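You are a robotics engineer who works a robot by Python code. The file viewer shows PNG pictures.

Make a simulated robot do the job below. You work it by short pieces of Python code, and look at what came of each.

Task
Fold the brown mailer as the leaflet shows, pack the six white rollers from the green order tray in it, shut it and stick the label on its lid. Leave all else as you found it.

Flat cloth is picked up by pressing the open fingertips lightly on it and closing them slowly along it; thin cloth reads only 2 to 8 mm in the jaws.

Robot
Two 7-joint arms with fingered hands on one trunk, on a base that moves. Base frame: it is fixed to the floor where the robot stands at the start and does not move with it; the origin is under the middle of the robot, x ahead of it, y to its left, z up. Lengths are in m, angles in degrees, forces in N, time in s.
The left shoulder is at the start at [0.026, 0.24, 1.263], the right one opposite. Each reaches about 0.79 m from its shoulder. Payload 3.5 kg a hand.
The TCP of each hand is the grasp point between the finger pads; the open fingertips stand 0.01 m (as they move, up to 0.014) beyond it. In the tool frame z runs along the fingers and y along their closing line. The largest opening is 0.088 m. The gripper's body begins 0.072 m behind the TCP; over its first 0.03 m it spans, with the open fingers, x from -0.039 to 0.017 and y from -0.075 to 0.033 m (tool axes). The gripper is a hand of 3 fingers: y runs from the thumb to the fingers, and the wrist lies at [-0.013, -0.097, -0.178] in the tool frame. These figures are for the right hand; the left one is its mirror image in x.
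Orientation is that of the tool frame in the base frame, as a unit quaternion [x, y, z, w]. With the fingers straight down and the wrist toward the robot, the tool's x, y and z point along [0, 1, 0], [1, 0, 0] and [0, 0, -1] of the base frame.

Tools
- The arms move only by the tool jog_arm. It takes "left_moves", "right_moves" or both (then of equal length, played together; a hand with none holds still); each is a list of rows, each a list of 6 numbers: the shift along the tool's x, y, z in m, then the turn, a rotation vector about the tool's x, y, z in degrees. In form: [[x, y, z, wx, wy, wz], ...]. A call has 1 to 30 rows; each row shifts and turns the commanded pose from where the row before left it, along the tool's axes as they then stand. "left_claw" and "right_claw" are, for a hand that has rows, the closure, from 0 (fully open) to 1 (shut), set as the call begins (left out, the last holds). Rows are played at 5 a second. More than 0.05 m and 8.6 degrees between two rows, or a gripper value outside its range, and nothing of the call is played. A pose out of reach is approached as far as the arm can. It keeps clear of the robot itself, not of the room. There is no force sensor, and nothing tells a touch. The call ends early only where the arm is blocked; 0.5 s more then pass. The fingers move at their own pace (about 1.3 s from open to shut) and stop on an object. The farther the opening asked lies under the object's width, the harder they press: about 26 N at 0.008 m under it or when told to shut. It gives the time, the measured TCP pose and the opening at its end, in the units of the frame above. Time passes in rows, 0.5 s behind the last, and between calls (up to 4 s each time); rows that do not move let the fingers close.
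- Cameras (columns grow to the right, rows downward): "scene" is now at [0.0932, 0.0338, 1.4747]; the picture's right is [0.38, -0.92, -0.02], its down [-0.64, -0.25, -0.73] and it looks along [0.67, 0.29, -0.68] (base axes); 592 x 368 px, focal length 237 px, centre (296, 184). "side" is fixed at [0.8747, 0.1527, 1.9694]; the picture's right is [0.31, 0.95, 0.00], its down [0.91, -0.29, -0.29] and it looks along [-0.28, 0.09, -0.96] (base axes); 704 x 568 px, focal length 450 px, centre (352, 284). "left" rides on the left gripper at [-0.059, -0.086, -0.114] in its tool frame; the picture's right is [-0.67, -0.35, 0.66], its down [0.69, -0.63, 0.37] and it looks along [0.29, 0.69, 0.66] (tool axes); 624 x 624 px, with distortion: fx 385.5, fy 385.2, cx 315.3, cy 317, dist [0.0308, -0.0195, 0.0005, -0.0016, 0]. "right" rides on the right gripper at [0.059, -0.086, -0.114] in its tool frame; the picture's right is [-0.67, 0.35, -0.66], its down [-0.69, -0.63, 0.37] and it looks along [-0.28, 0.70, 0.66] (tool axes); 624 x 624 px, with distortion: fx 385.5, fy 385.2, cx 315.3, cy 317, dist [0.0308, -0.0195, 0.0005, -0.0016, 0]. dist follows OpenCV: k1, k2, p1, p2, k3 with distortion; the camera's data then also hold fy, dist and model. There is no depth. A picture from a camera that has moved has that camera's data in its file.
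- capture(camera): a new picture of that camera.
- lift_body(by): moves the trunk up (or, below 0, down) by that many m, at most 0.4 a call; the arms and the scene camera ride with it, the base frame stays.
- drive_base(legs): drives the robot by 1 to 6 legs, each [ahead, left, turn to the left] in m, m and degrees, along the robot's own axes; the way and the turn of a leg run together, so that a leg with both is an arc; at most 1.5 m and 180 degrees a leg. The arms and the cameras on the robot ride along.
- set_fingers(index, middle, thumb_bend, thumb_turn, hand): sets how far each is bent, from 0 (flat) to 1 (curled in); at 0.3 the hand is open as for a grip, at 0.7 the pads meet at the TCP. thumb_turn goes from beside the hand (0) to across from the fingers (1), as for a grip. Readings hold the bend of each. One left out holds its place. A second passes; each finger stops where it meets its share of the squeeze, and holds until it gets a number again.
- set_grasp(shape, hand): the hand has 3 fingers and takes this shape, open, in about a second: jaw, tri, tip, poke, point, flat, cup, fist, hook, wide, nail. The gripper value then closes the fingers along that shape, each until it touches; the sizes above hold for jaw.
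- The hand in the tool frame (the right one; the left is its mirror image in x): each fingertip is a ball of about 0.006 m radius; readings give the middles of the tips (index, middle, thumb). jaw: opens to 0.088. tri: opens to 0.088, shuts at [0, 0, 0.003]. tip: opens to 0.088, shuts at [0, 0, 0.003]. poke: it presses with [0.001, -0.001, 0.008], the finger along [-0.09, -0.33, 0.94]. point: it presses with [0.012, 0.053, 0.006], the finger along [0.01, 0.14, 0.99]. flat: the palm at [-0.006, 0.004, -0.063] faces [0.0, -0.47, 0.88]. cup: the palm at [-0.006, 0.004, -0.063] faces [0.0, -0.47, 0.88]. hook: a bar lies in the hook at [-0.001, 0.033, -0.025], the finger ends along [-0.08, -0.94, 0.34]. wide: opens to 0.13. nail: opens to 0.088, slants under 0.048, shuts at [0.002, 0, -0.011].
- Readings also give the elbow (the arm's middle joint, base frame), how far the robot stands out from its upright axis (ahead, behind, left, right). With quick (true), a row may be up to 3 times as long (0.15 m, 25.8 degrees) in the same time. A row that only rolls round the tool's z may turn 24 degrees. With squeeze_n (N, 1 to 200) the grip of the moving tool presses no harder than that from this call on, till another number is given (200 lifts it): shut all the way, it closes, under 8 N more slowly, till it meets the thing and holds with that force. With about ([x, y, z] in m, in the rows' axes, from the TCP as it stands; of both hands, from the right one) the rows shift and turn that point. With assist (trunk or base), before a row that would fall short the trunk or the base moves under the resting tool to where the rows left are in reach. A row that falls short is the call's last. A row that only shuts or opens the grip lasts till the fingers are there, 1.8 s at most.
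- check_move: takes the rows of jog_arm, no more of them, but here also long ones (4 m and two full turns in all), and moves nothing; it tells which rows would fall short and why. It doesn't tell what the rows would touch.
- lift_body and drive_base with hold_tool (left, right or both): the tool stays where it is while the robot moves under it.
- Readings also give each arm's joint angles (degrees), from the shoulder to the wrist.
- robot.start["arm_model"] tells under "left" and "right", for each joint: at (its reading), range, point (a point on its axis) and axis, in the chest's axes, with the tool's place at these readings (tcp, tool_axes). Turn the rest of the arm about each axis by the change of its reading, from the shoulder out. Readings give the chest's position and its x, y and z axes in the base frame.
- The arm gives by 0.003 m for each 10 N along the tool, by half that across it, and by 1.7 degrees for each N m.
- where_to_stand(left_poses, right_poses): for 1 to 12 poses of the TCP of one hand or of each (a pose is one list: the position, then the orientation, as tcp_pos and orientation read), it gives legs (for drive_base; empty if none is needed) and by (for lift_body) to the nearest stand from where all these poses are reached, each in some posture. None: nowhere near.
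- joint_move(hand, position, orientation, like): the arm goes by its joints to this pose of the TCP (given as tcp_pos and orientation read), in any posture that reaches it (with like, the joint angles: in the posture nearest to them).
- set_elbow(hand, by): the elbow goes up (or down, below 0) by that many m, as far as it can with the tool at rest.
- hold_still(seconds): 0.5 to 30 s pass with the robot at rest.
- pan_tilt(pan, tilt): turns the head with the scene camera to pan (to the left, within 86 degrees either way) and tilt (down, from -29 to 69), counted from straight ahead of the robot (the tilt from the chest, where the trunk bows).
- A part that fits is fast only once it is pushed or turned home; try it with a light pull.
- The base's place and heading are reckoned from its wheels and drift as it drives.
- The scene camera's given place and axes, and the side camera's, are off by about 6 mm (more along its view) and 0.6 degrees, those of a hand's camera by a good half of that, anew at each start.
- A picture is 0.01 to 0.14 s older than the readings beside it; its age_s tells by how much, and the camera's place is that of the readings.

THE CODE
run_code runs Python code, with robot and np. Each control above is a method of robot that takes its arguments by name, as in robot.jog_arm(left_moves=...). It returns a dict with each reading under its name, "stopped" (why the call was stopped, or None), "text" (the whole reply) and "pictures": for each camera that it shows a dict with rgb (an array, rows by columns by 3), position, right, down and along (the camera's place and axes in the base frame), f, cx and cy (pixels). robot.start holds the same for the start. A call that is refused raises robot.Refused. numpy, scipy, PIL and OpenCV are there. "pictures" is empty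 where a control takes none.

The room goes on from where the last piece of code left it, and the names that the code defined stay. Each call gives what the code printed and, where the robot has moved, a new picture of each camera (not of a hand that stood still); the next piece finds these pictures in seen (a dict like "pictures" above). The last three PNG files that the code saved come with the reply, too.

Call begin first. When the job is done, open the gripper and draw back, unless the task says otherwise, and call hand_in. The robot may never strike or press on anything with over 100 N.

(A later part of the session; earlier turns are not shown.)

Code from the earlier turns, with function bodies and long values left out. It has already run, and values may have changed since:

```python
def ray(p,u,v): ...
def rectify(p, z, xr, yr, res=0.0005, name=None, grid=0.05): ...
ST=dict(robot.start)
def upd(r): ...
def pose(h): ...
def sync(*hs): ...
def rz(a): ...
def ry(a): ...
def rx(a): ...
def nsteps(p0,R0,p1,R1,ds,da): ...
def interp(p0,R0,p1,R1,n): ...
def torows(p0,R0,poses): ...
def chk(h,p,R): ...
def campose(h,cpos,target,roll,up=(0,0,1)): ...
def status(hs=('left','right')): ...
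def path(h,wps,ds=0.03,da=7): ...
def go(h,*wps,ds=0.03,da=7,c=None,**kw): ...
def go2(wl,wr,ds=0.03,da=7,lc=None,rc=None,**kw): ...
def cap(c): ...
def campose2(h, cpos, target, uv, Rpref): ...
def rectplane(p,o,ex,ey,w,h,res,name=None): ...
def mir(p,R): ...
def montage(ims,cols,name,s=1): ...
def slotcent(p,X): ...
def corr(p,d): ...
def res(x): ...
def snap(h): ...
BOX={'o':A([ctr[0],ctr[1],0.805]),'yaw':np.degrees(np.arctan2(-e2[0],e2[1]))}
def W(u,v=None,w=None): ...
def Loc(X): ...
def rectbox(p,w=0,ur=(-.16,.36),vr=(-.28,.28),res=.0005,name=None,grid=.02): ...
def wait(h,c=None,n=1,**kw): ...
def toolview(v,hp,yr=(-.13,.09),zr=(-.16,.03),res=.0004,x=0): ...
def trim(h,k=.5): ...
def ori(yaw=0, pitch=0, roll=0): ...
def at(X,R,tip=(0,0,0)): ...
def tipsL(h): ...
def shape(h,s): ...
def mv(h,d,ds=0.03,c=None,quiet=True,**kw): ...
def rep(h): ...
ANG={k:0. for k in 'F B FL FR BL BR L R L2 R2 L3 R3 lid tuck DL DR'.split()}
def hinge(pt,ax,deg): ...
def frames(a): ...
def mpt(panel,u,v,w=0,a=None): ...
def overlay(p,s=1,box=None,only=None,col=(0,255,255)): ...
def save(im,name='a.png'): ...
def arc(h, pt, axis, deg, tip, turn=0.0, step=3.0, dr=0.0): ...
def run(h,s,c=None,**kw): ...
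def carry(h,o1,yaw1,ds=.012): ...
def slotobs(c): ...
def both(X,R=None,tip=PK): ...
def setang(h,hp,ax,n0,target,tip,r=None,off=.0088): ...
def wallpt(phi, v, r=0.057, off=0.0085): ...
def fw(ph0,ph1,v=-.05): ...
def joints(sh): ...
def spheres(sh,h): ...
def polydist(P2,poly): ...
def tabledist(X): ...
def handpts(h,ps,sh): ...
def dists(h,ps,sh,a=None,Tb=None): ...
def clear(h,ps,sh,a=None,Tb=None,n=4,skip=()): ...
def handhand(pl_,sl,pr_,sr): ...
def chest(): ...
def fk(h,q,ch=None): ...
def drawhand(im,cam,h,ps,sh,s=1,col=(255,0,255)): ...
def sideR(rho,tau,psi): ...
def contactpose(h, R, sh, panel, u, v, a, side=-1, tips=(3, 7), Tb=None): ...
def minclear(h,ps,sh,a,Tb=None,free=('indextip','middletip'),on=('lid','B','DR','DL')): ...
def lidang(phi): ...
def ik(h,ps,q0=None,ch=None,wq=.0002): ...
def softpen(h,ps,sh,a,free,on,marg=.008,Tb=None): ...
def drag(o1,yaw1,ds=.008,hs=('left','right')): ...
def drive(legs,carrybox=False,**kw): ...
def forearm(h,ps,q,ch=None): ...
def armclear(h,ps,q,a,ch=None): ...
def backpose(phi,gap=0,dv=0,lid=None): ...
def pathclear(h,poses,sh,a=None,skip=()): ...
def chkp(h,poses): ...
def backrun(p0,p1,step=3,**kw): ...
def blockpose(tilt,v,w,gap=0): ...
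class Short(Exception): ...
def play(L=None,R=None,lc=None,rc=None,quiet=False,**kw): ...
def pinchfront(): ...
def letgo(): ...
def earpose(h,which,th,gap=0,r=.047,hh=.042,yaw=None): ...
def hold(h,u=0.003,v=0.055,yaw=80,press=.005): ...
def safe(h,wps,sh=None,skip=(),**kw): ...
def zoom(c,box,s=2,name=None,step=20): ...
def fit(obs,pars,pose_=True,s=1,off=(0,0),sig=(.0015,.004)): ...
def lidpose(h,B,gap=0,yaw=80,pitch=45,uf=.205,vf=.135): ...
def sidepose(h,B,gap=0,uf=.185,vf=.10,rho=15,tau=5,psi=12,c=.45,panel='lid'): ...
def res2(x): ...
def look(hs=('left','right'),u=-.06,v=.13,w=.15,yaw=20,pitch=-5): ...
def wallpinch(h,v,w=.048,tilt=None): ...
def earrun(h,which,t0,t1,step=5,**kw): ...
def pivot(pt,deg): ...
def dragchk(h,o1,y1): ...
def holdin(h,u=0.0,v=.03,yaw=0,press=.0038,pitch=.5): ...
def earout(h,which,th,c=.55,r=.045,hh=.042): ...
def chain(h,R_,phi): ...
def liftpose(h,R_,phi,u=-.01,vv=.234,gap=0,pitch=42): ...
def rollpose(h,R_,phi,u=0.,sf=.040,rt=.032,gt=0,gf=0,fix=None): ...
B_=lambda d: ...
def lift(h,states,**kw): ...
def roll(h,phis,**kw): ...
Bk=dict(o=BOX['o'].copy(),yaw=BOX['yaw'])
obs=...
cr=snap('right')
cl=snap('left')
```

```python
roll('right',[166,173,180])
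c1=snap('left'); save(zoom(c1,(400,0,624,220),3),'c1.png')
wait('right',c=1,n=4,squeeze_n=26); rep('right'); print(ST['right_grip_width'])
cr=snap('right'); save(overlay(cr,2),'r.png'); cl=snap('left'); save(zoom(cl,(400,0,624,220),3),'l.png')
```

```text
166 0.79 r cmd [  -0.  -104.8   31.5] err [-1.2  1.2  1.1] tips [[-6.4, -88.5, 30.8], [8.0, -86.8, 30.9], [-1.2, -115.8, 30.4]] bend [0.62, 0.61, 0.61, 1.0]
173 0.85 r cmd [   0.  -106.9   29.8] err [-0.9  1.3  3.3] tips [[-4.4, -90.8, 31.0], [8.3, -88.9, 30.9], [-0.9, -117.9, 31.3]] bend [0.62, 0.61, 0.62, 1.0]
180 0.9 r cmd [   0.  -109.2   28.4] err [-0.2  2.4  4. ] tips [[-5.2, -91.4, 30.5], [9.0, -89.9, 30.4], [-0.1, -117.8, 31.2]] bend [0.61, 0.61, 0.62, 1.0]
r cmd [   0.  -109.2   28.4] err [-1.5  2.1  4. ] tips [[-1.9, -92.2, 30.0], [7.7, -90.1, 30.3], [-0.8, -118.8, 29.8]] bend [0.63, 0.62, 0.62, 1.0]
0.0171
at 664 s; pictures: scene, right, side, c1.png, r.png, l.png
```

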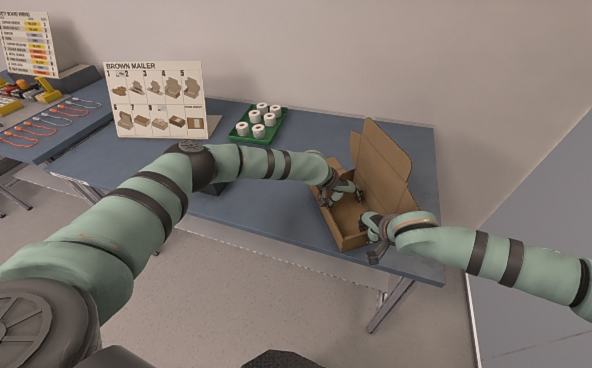

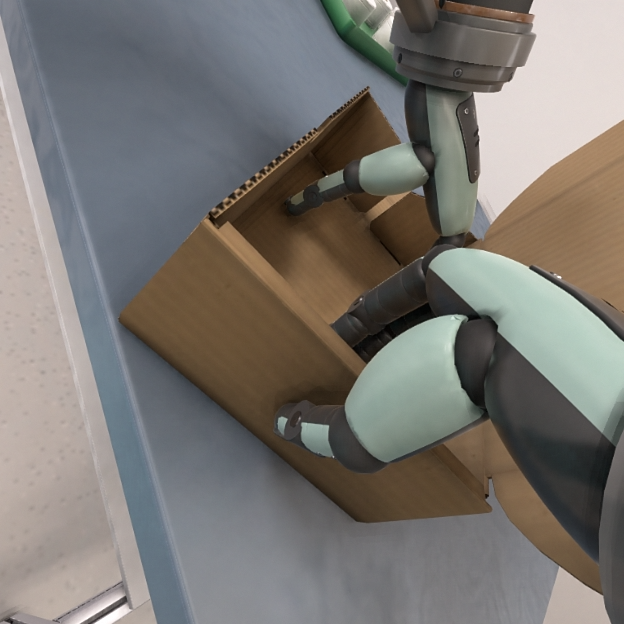

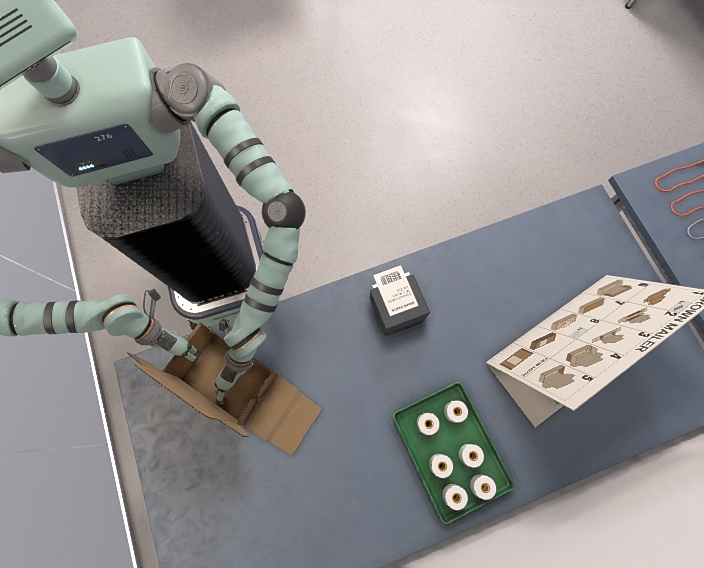

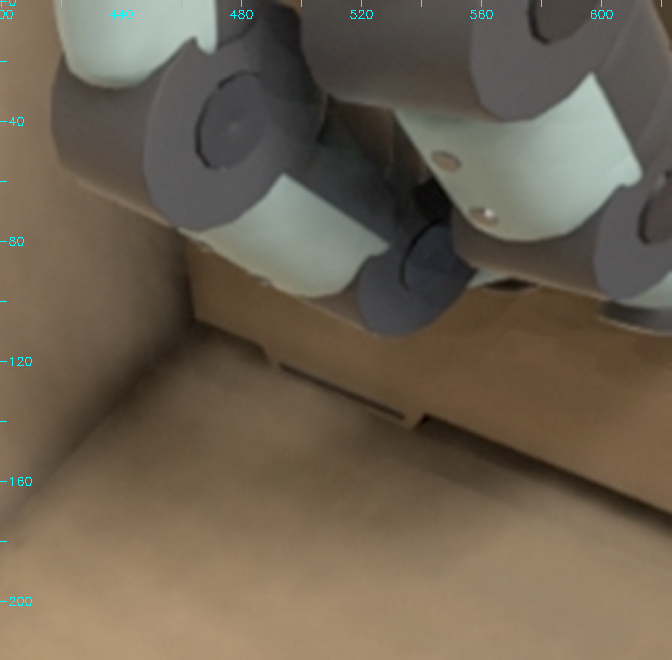

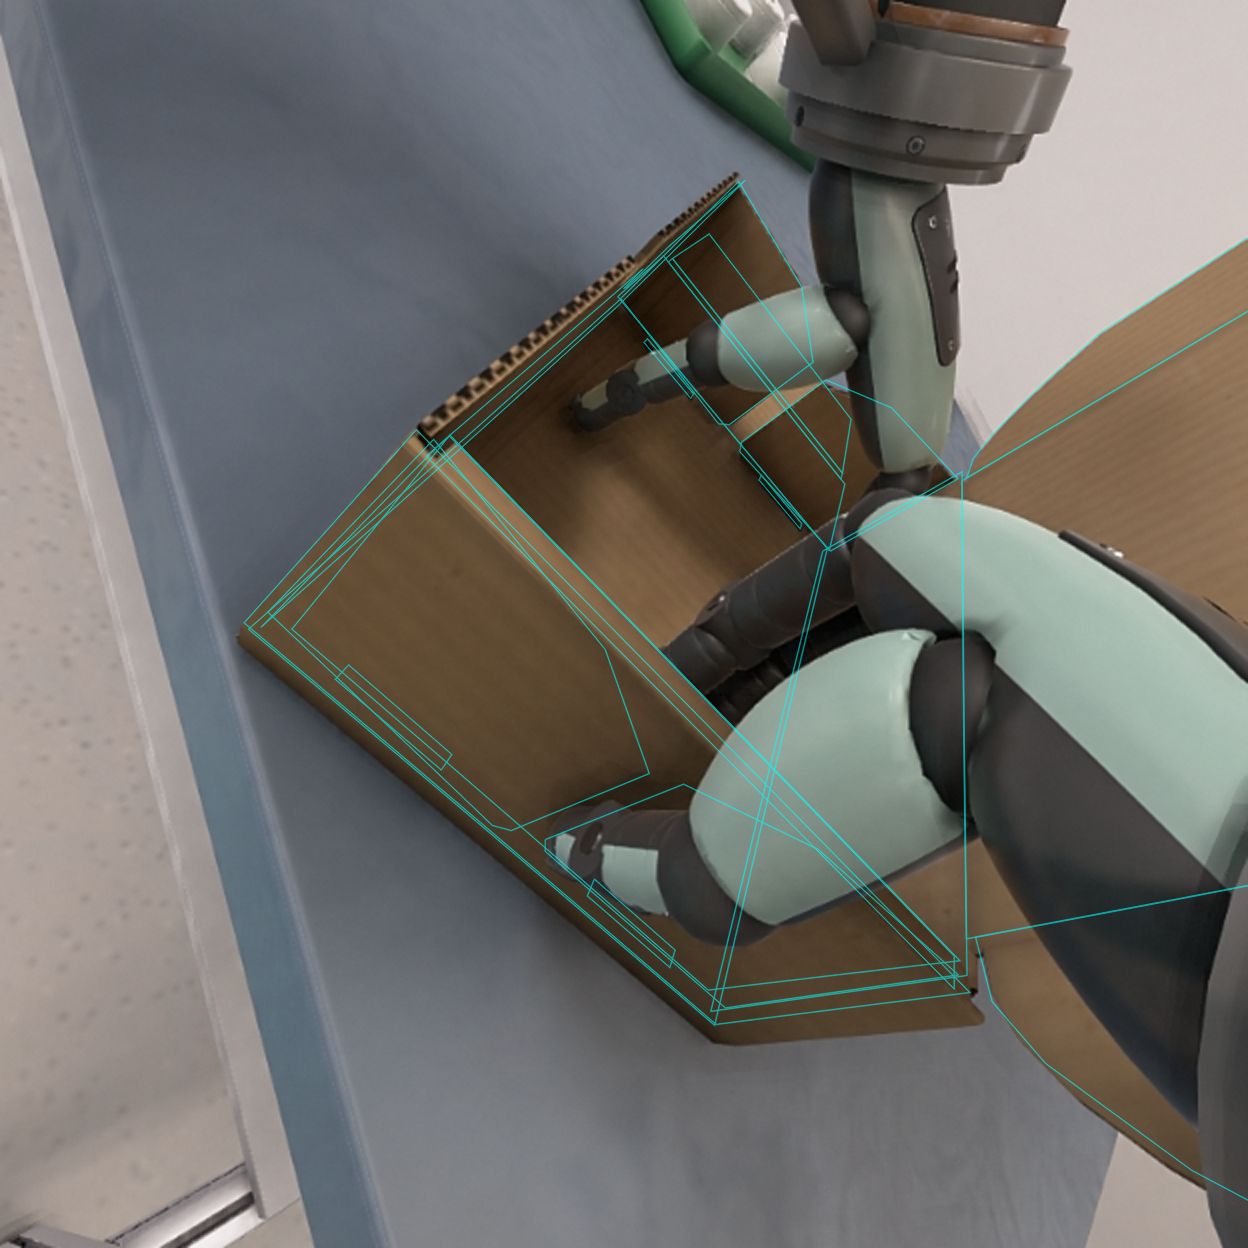

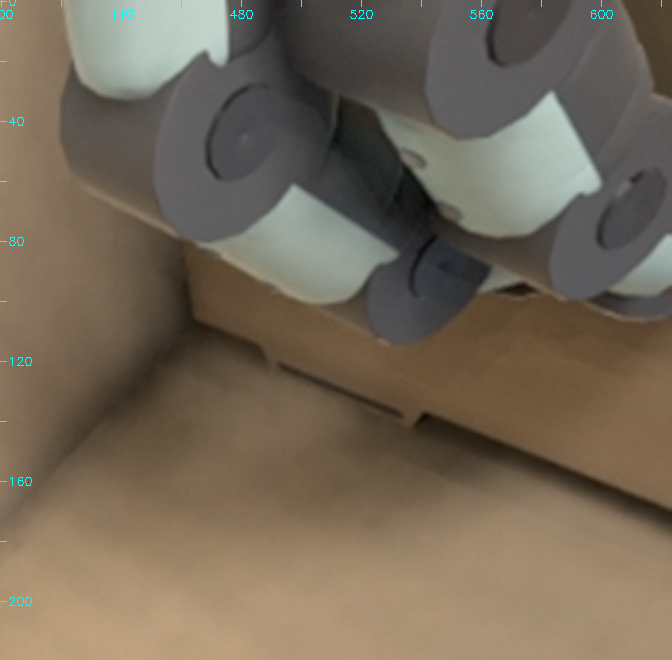

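```python
def onu(c,px,u):
    o,d=ray(c,*px); o=Loc(o); d=rz(-BOX['yaw']).apply(d); return o+d*(u-o[0])/d[0]
def onw(c,px,w):
    o,d=ray(c,*px); o=Loc(o); d=rz(-BOX['yaw']).apply(d); return o+d*(w-o[2])/d[2]
print('cam',Loc(cl['position'])*1000)
for px,u in(((464,106),.0655),((491,123),.0505),((537,142),.025)):
    print(px,(onu(cl,px,u)*1000).round(1),(onw(cl,px,0)*1000).round(1),(onw(cl,px,.003)*1000).round(1))
rep('left'); rep('right')
save(overlay(cl,2),'l.png'); save(zoom(cr,(180,170,320,310),6),'r.png')
cs=snap('side'); save(zoom(cs,(110,300,300,460),5),'s.png')
```

```text
cam [-80.3258 -34.0602 115.6713]
(464, 106) [ 65.5 -87.2   5.4] [ 72.6 -89.8   0. ] [ 68.6 -88.4   3. ]
(491, 123) [ 50.5 -87.1   1.6] [ 52.3 -87.8   0. ] [ 48.9 -86.4   3. ]
(537, 142) [ 25.  -86.6   3. ] [ 27.8 -88.    0. ] [ 25.  -86.6   3. ]
l cmd [-1.2 27.3  3.8] err [ 0.7 -0.3  4.9] tips [[49.3, 22.7, 8.4], [49.6, 37.8, 7.0], [-50.7, 26.2, 6.7]] bend [0.3, 0.3, 0.36, 0.97]
r cmd [   0.  -109.2   28.4] err [-1.5  2.1  4. ] tips [[-1.9, -92.2, 30.0], [7.7, -90.1, 30.3], [-0.8, -118.8, 29.8]] bend [0.63, 0.62, 0.62, 1.0]
at 666 s; pictures: l.png, r.png, s.png
```

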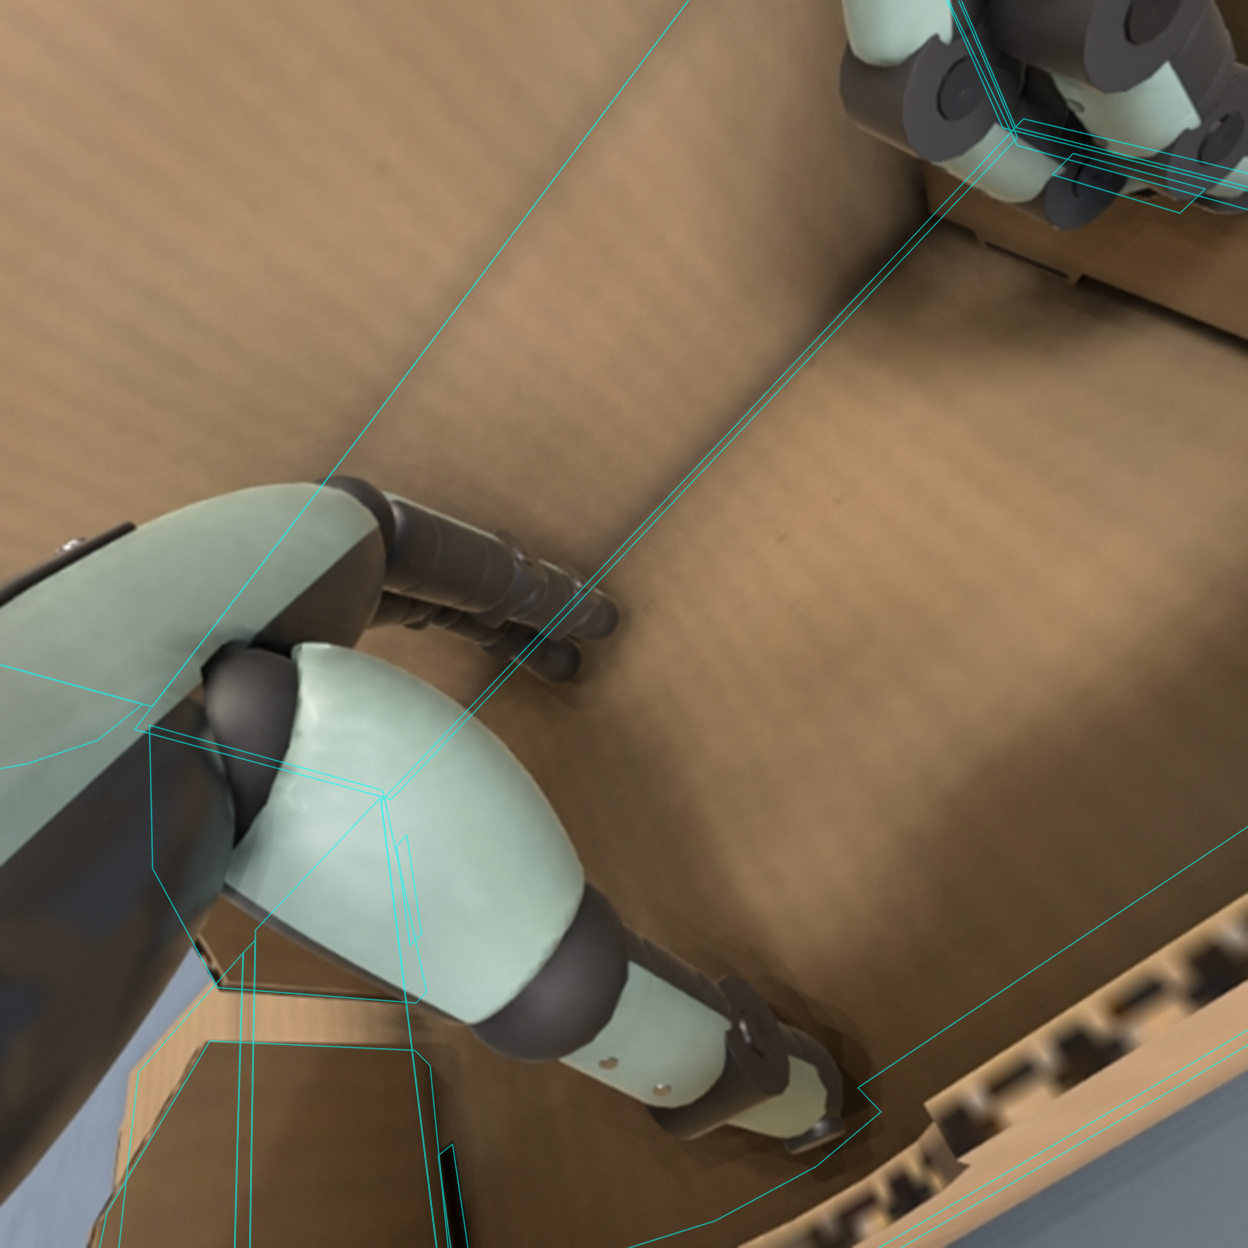

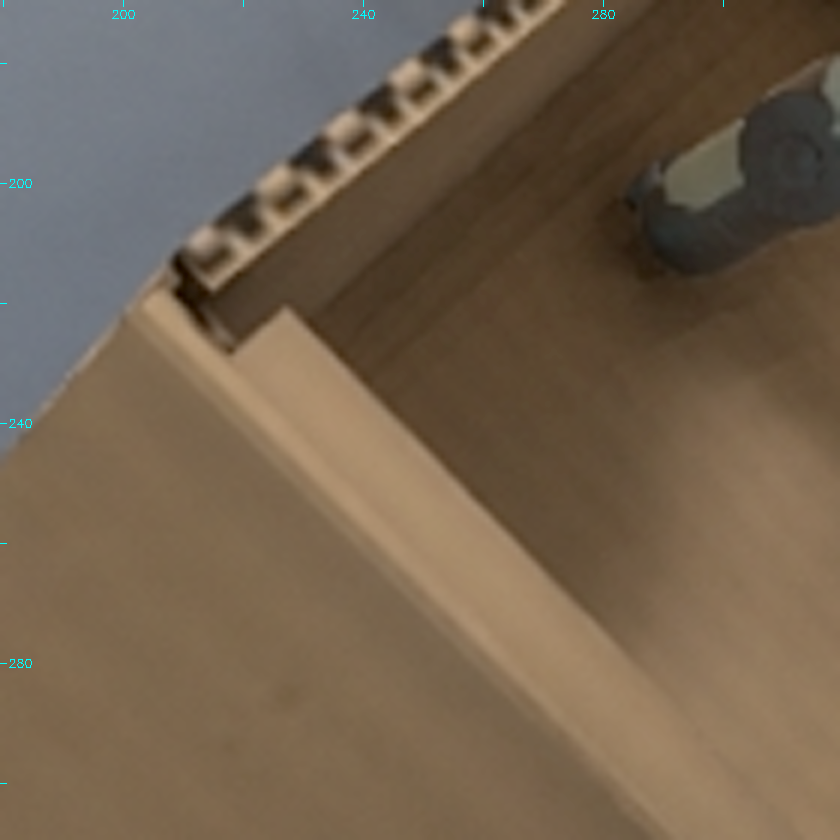

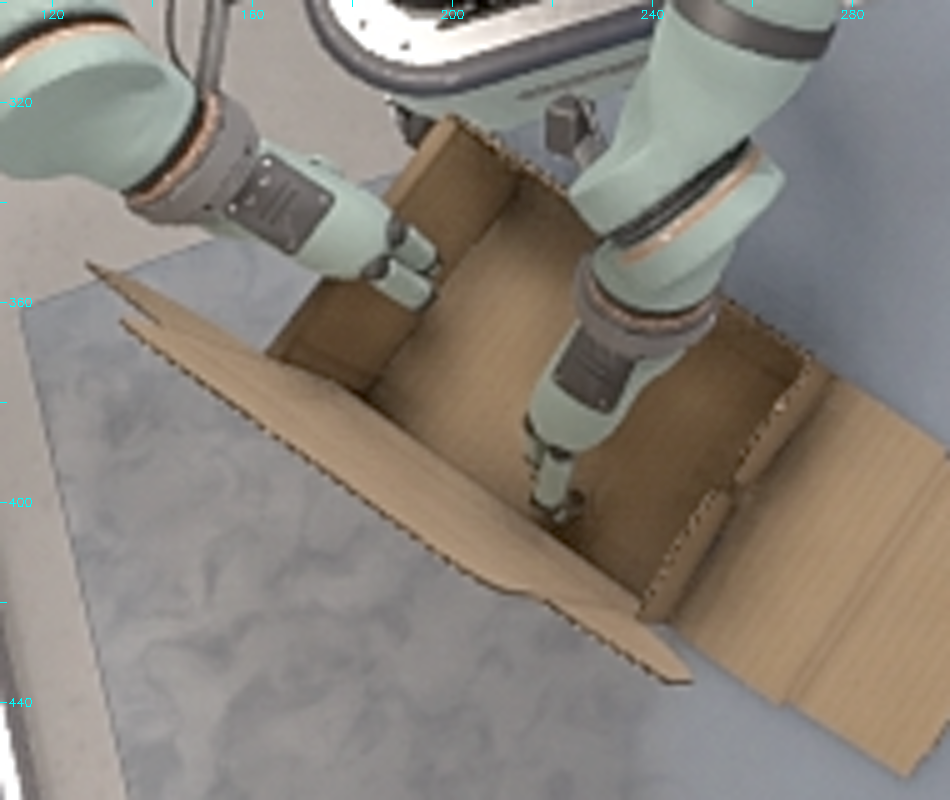

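```python
for dz in(.003,.003):
    mv('right',[0,0,dz]); wait('right',n=2); rep('right'); print(ST['right_grip_width'])
cl=snap('left'); save(zoom(cl,(400,0,624,220),3),'l.png')
```

```text
r cmd [   0.  -109.2   31.4] err [-0.8  1.   2.8] tips [[-2.2, -94.9, 32.8], [9.5, -94.0, 32.7], [1.1, -119.4, 32.3]] bend [0.64, 0.63, 0.62, 1.0]
0.0164
r cmd [   0.  -109.2   34.4] err [-0.1  0.  -1.1] tips [[-1.1, -96.9, 31.3], [10.4, -96.3, 32.1], [1.8, -119.7, 31.9]] bend [0.66, 0.65, 0.62, 1.0]
0.0156
at 671 s; pictures: scene, side, l.png
```

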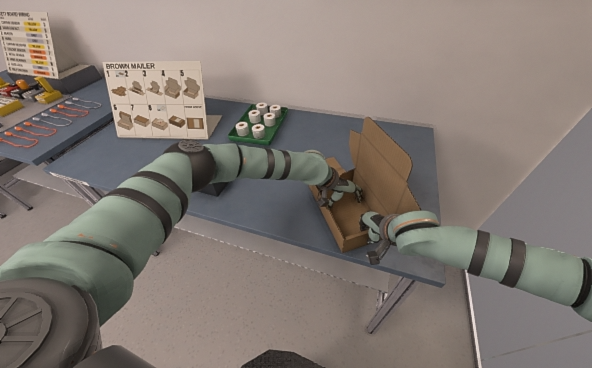

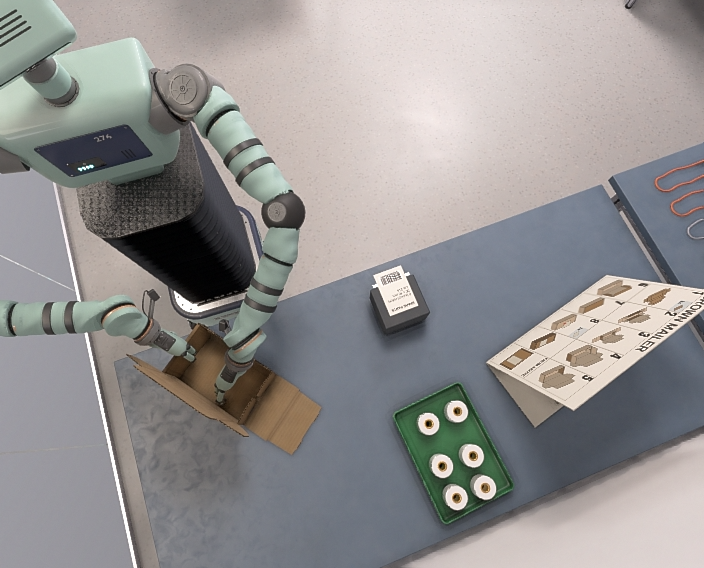

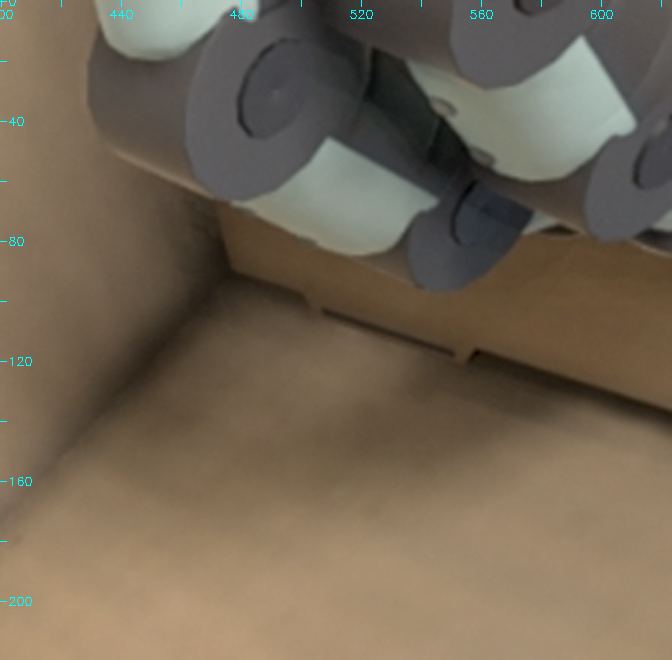

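```python
mv('right',[0,0,.002]); wait('right',n=4); rep('right'); rep('left'); print(ST['right_grip_width'])
cl=snap('left'); save(zoom(cl,(400,0,624,220),3),'l.png')
cr=snap('right'); save(overlay(cr,2),'r.png')
```

```text
r cmd [   0.  -109.2   36.4] err [-0.4  0.4 -0.8] tips [[-7.7, -99.0, 34.5], [10.0, -98.5, 34.0], [0.1, -116.4, 34.3]] bend [0.69, 0.68, 0.66, 1.0]
l cmd [-1.2 27.3  3.8] err [1.7 0.9 7.1] tips [[50.3, 24.1, 10.6], [50.8, 39.8, 8.8], [-48.3, 27.6, 9.2]] bend [0.3, 0.3, 0.37, 0.98]
0.0098
at 676 s; pictures: scene, right, left, side, l.png, r.png
```

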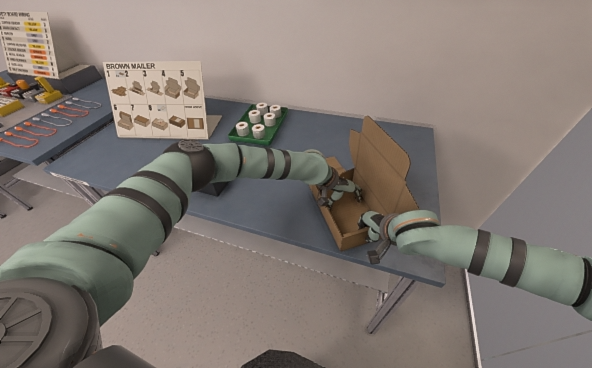

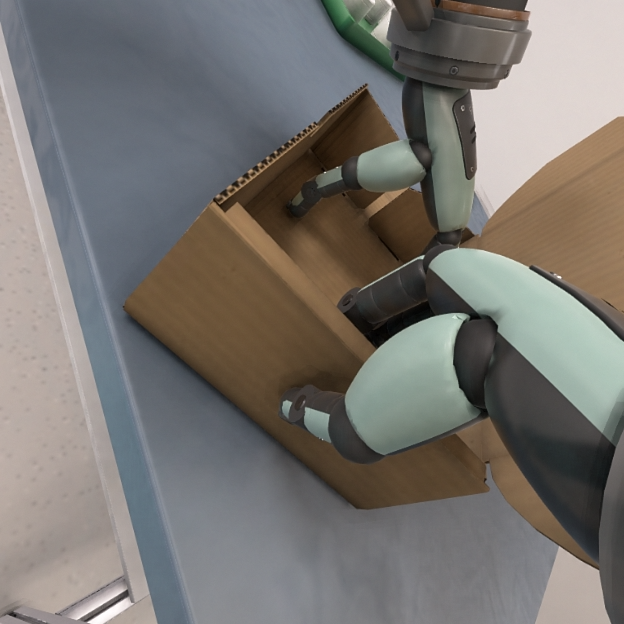

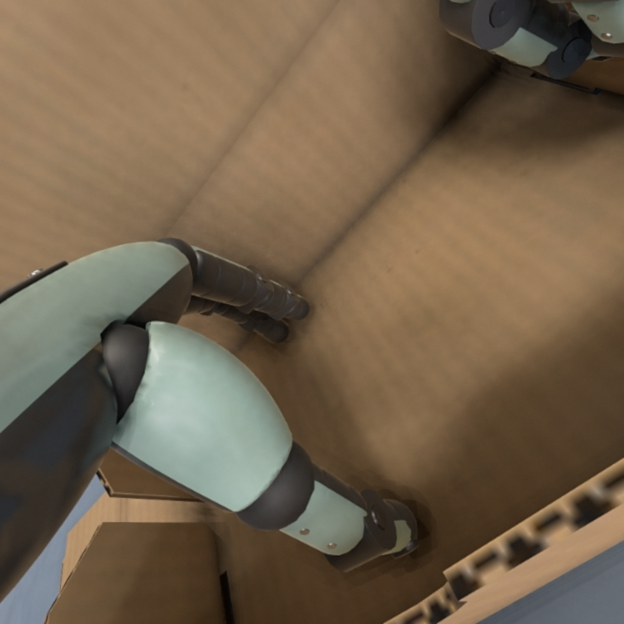

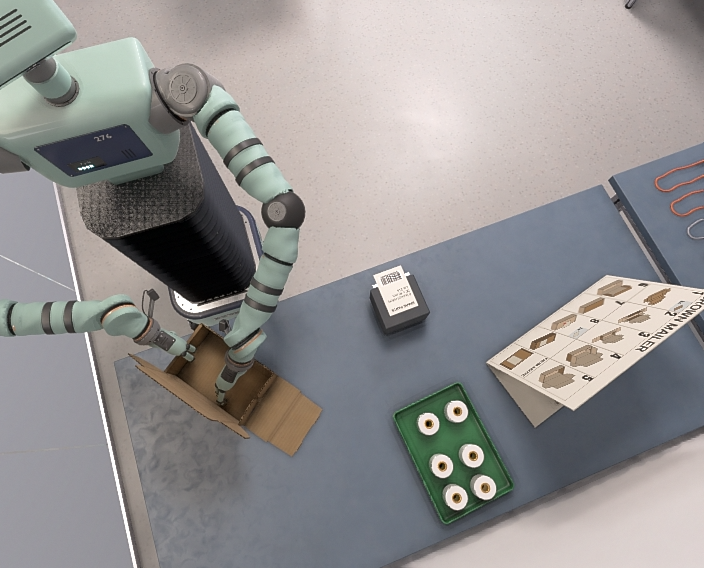

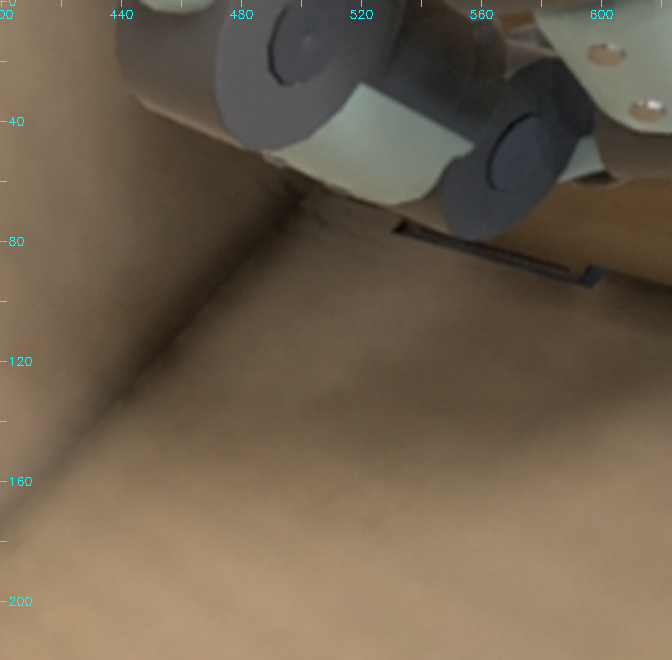

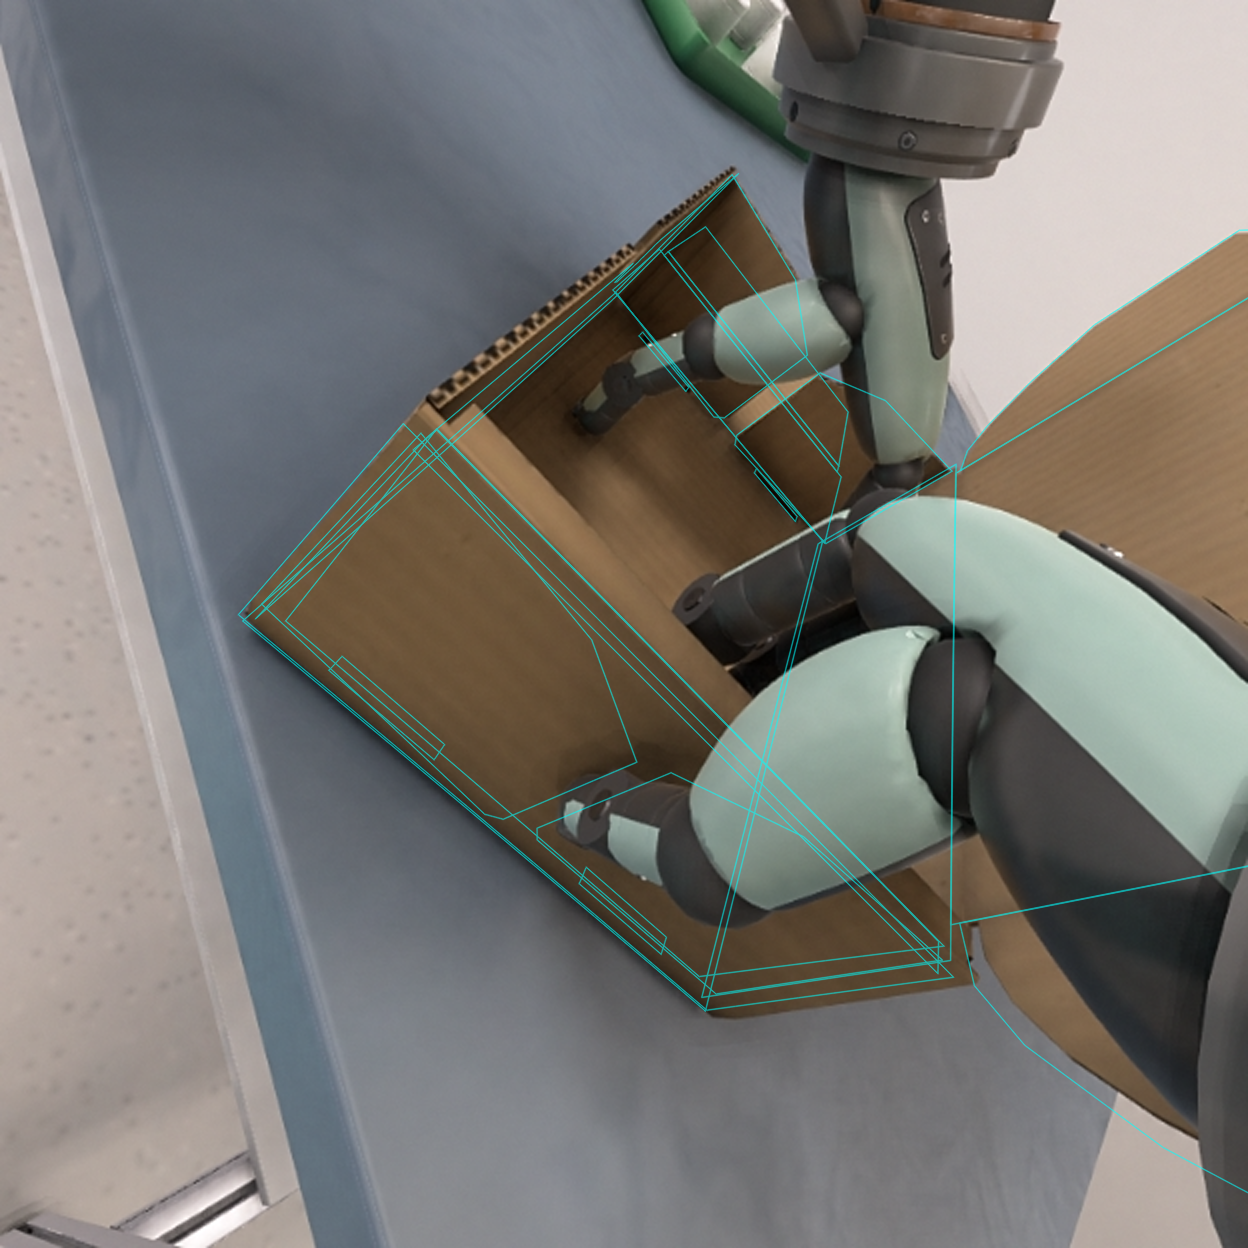

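```python
mv('right',[0,-.001,-.004],ds=.002); mv('right',[0,0,-.004],ds=.002); wait('right',n=2); rep('right'); print(ST['right_grip_width'])
c1=snap('left'); save(zoom(c1,(400,0,624,220),3),'c1.png')
mv('right',[0,0,.002])
wait('right',c=.8,n=2); print(ST['right_grip_width']); wait('right',c=.68,n=2); rep('right')
cl=snap('left'); save(zoom(cl,(400,0,624,220),3),'l.png')
```

```text
r cmd [   0.  -110.2   28.4] err [0.1 0.6 3.7] tips [[-5.9, -100.6, 29.0], [10.3, -100.4, 30.1], [-0.5, -117.2, 30.8]] bend [0.68, 0.68, 0.66, 1.0]
0.0077
0.0183
r cmd [   0.  -110.2   30.4] err [-0.5  0.   0.7] tips [[-5.2, -91.1, 29.2], [9.1, -90.8, 29.2], [-0.2, -130.5, 27.7]] bend [0.58, 0.58, 0.57, 1.0]
at 685 s; pictures: scene, right, left, side, c1.png, l.png
```

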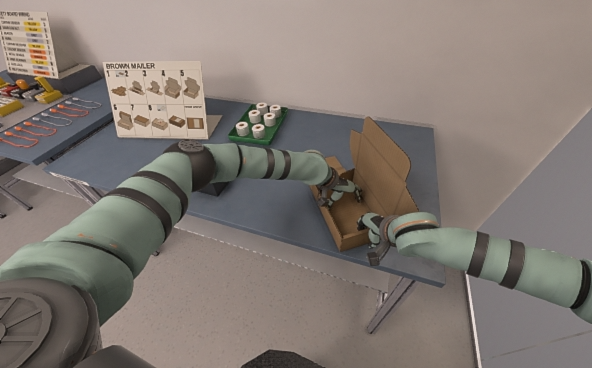

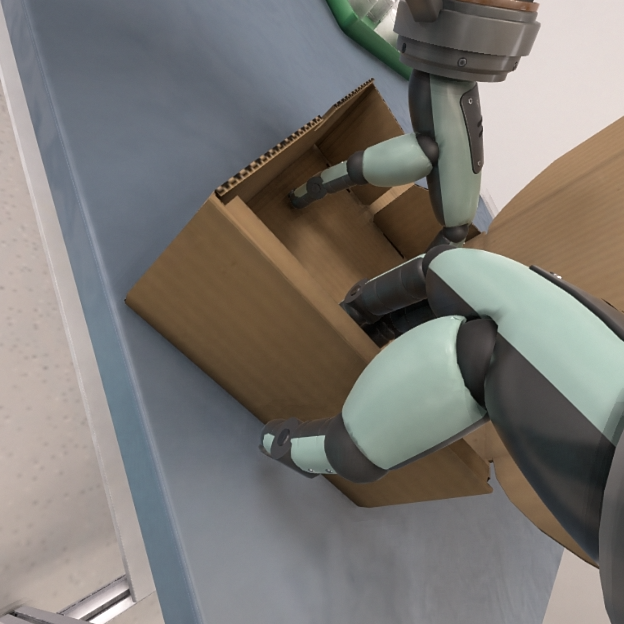

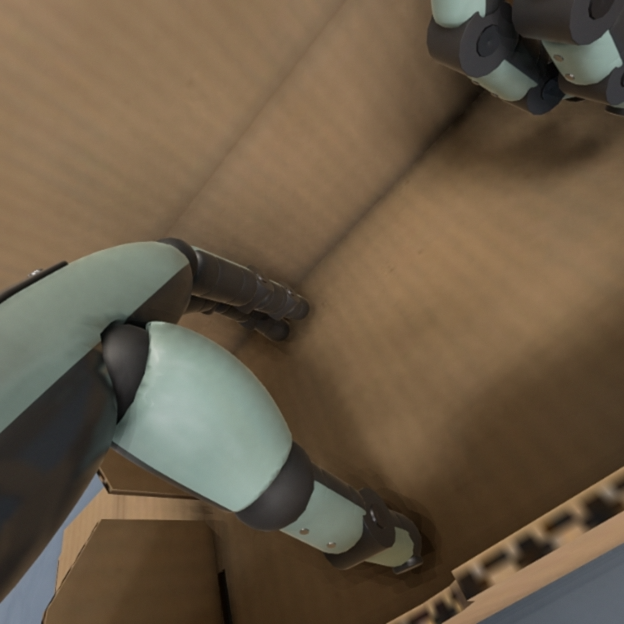

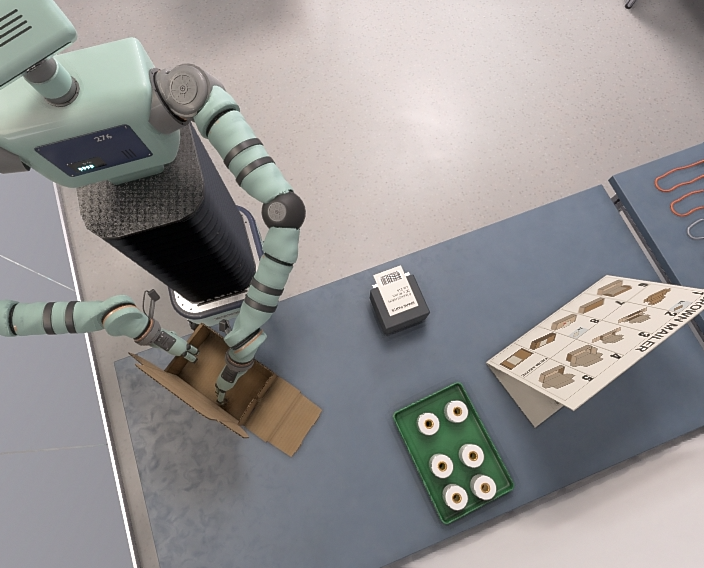

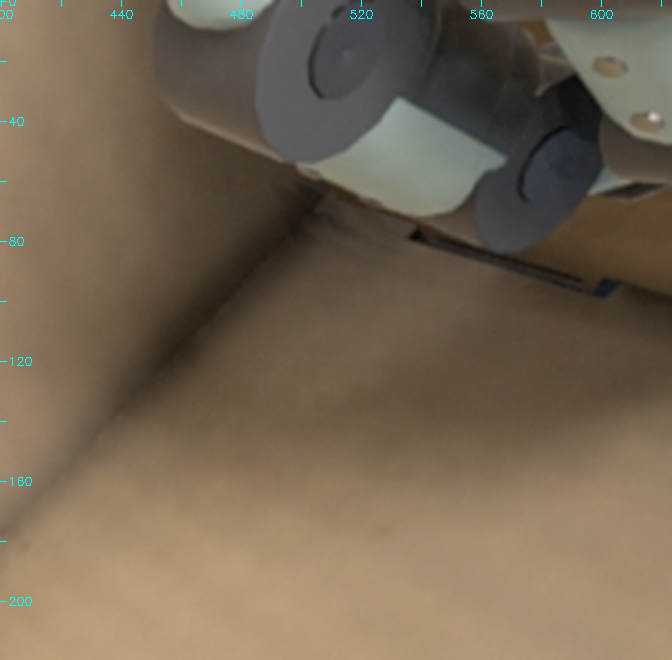

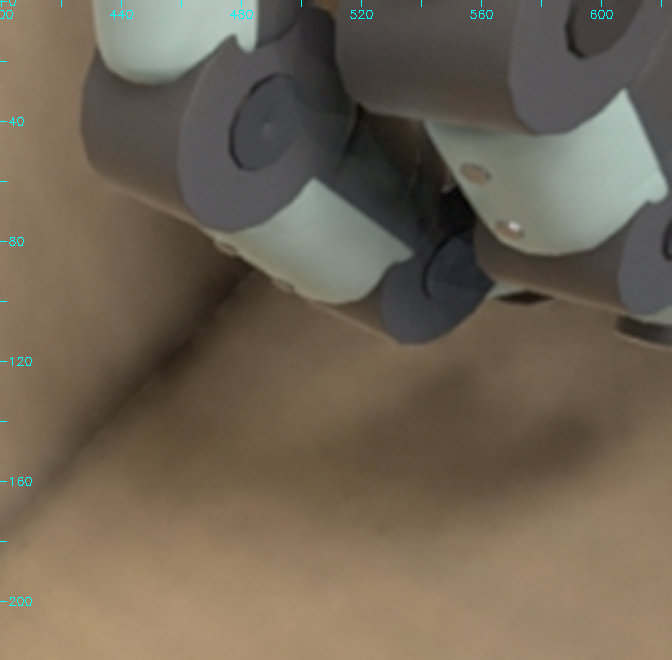

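```python
wait('right',c=.5,n=2); mv('right',[0,0,.07]); mv('right',[-.02,-.06,.03]); trim('right')
c1=snap('left'); save(zoom(c1,(400,0,624,220),3),'c1.png')
mv('left',[0,0,.012]); mv('left',[-.012,0,.10]); trim('left')
cl,cr=look(yaw=25,v=.12)
save(overlay(cl,2),'l.png'); save(overlay(cr,2),'r.png')
```

```text
at 697 s; pictures: scene, right, left, side, c1.png, l.png, r.png
```

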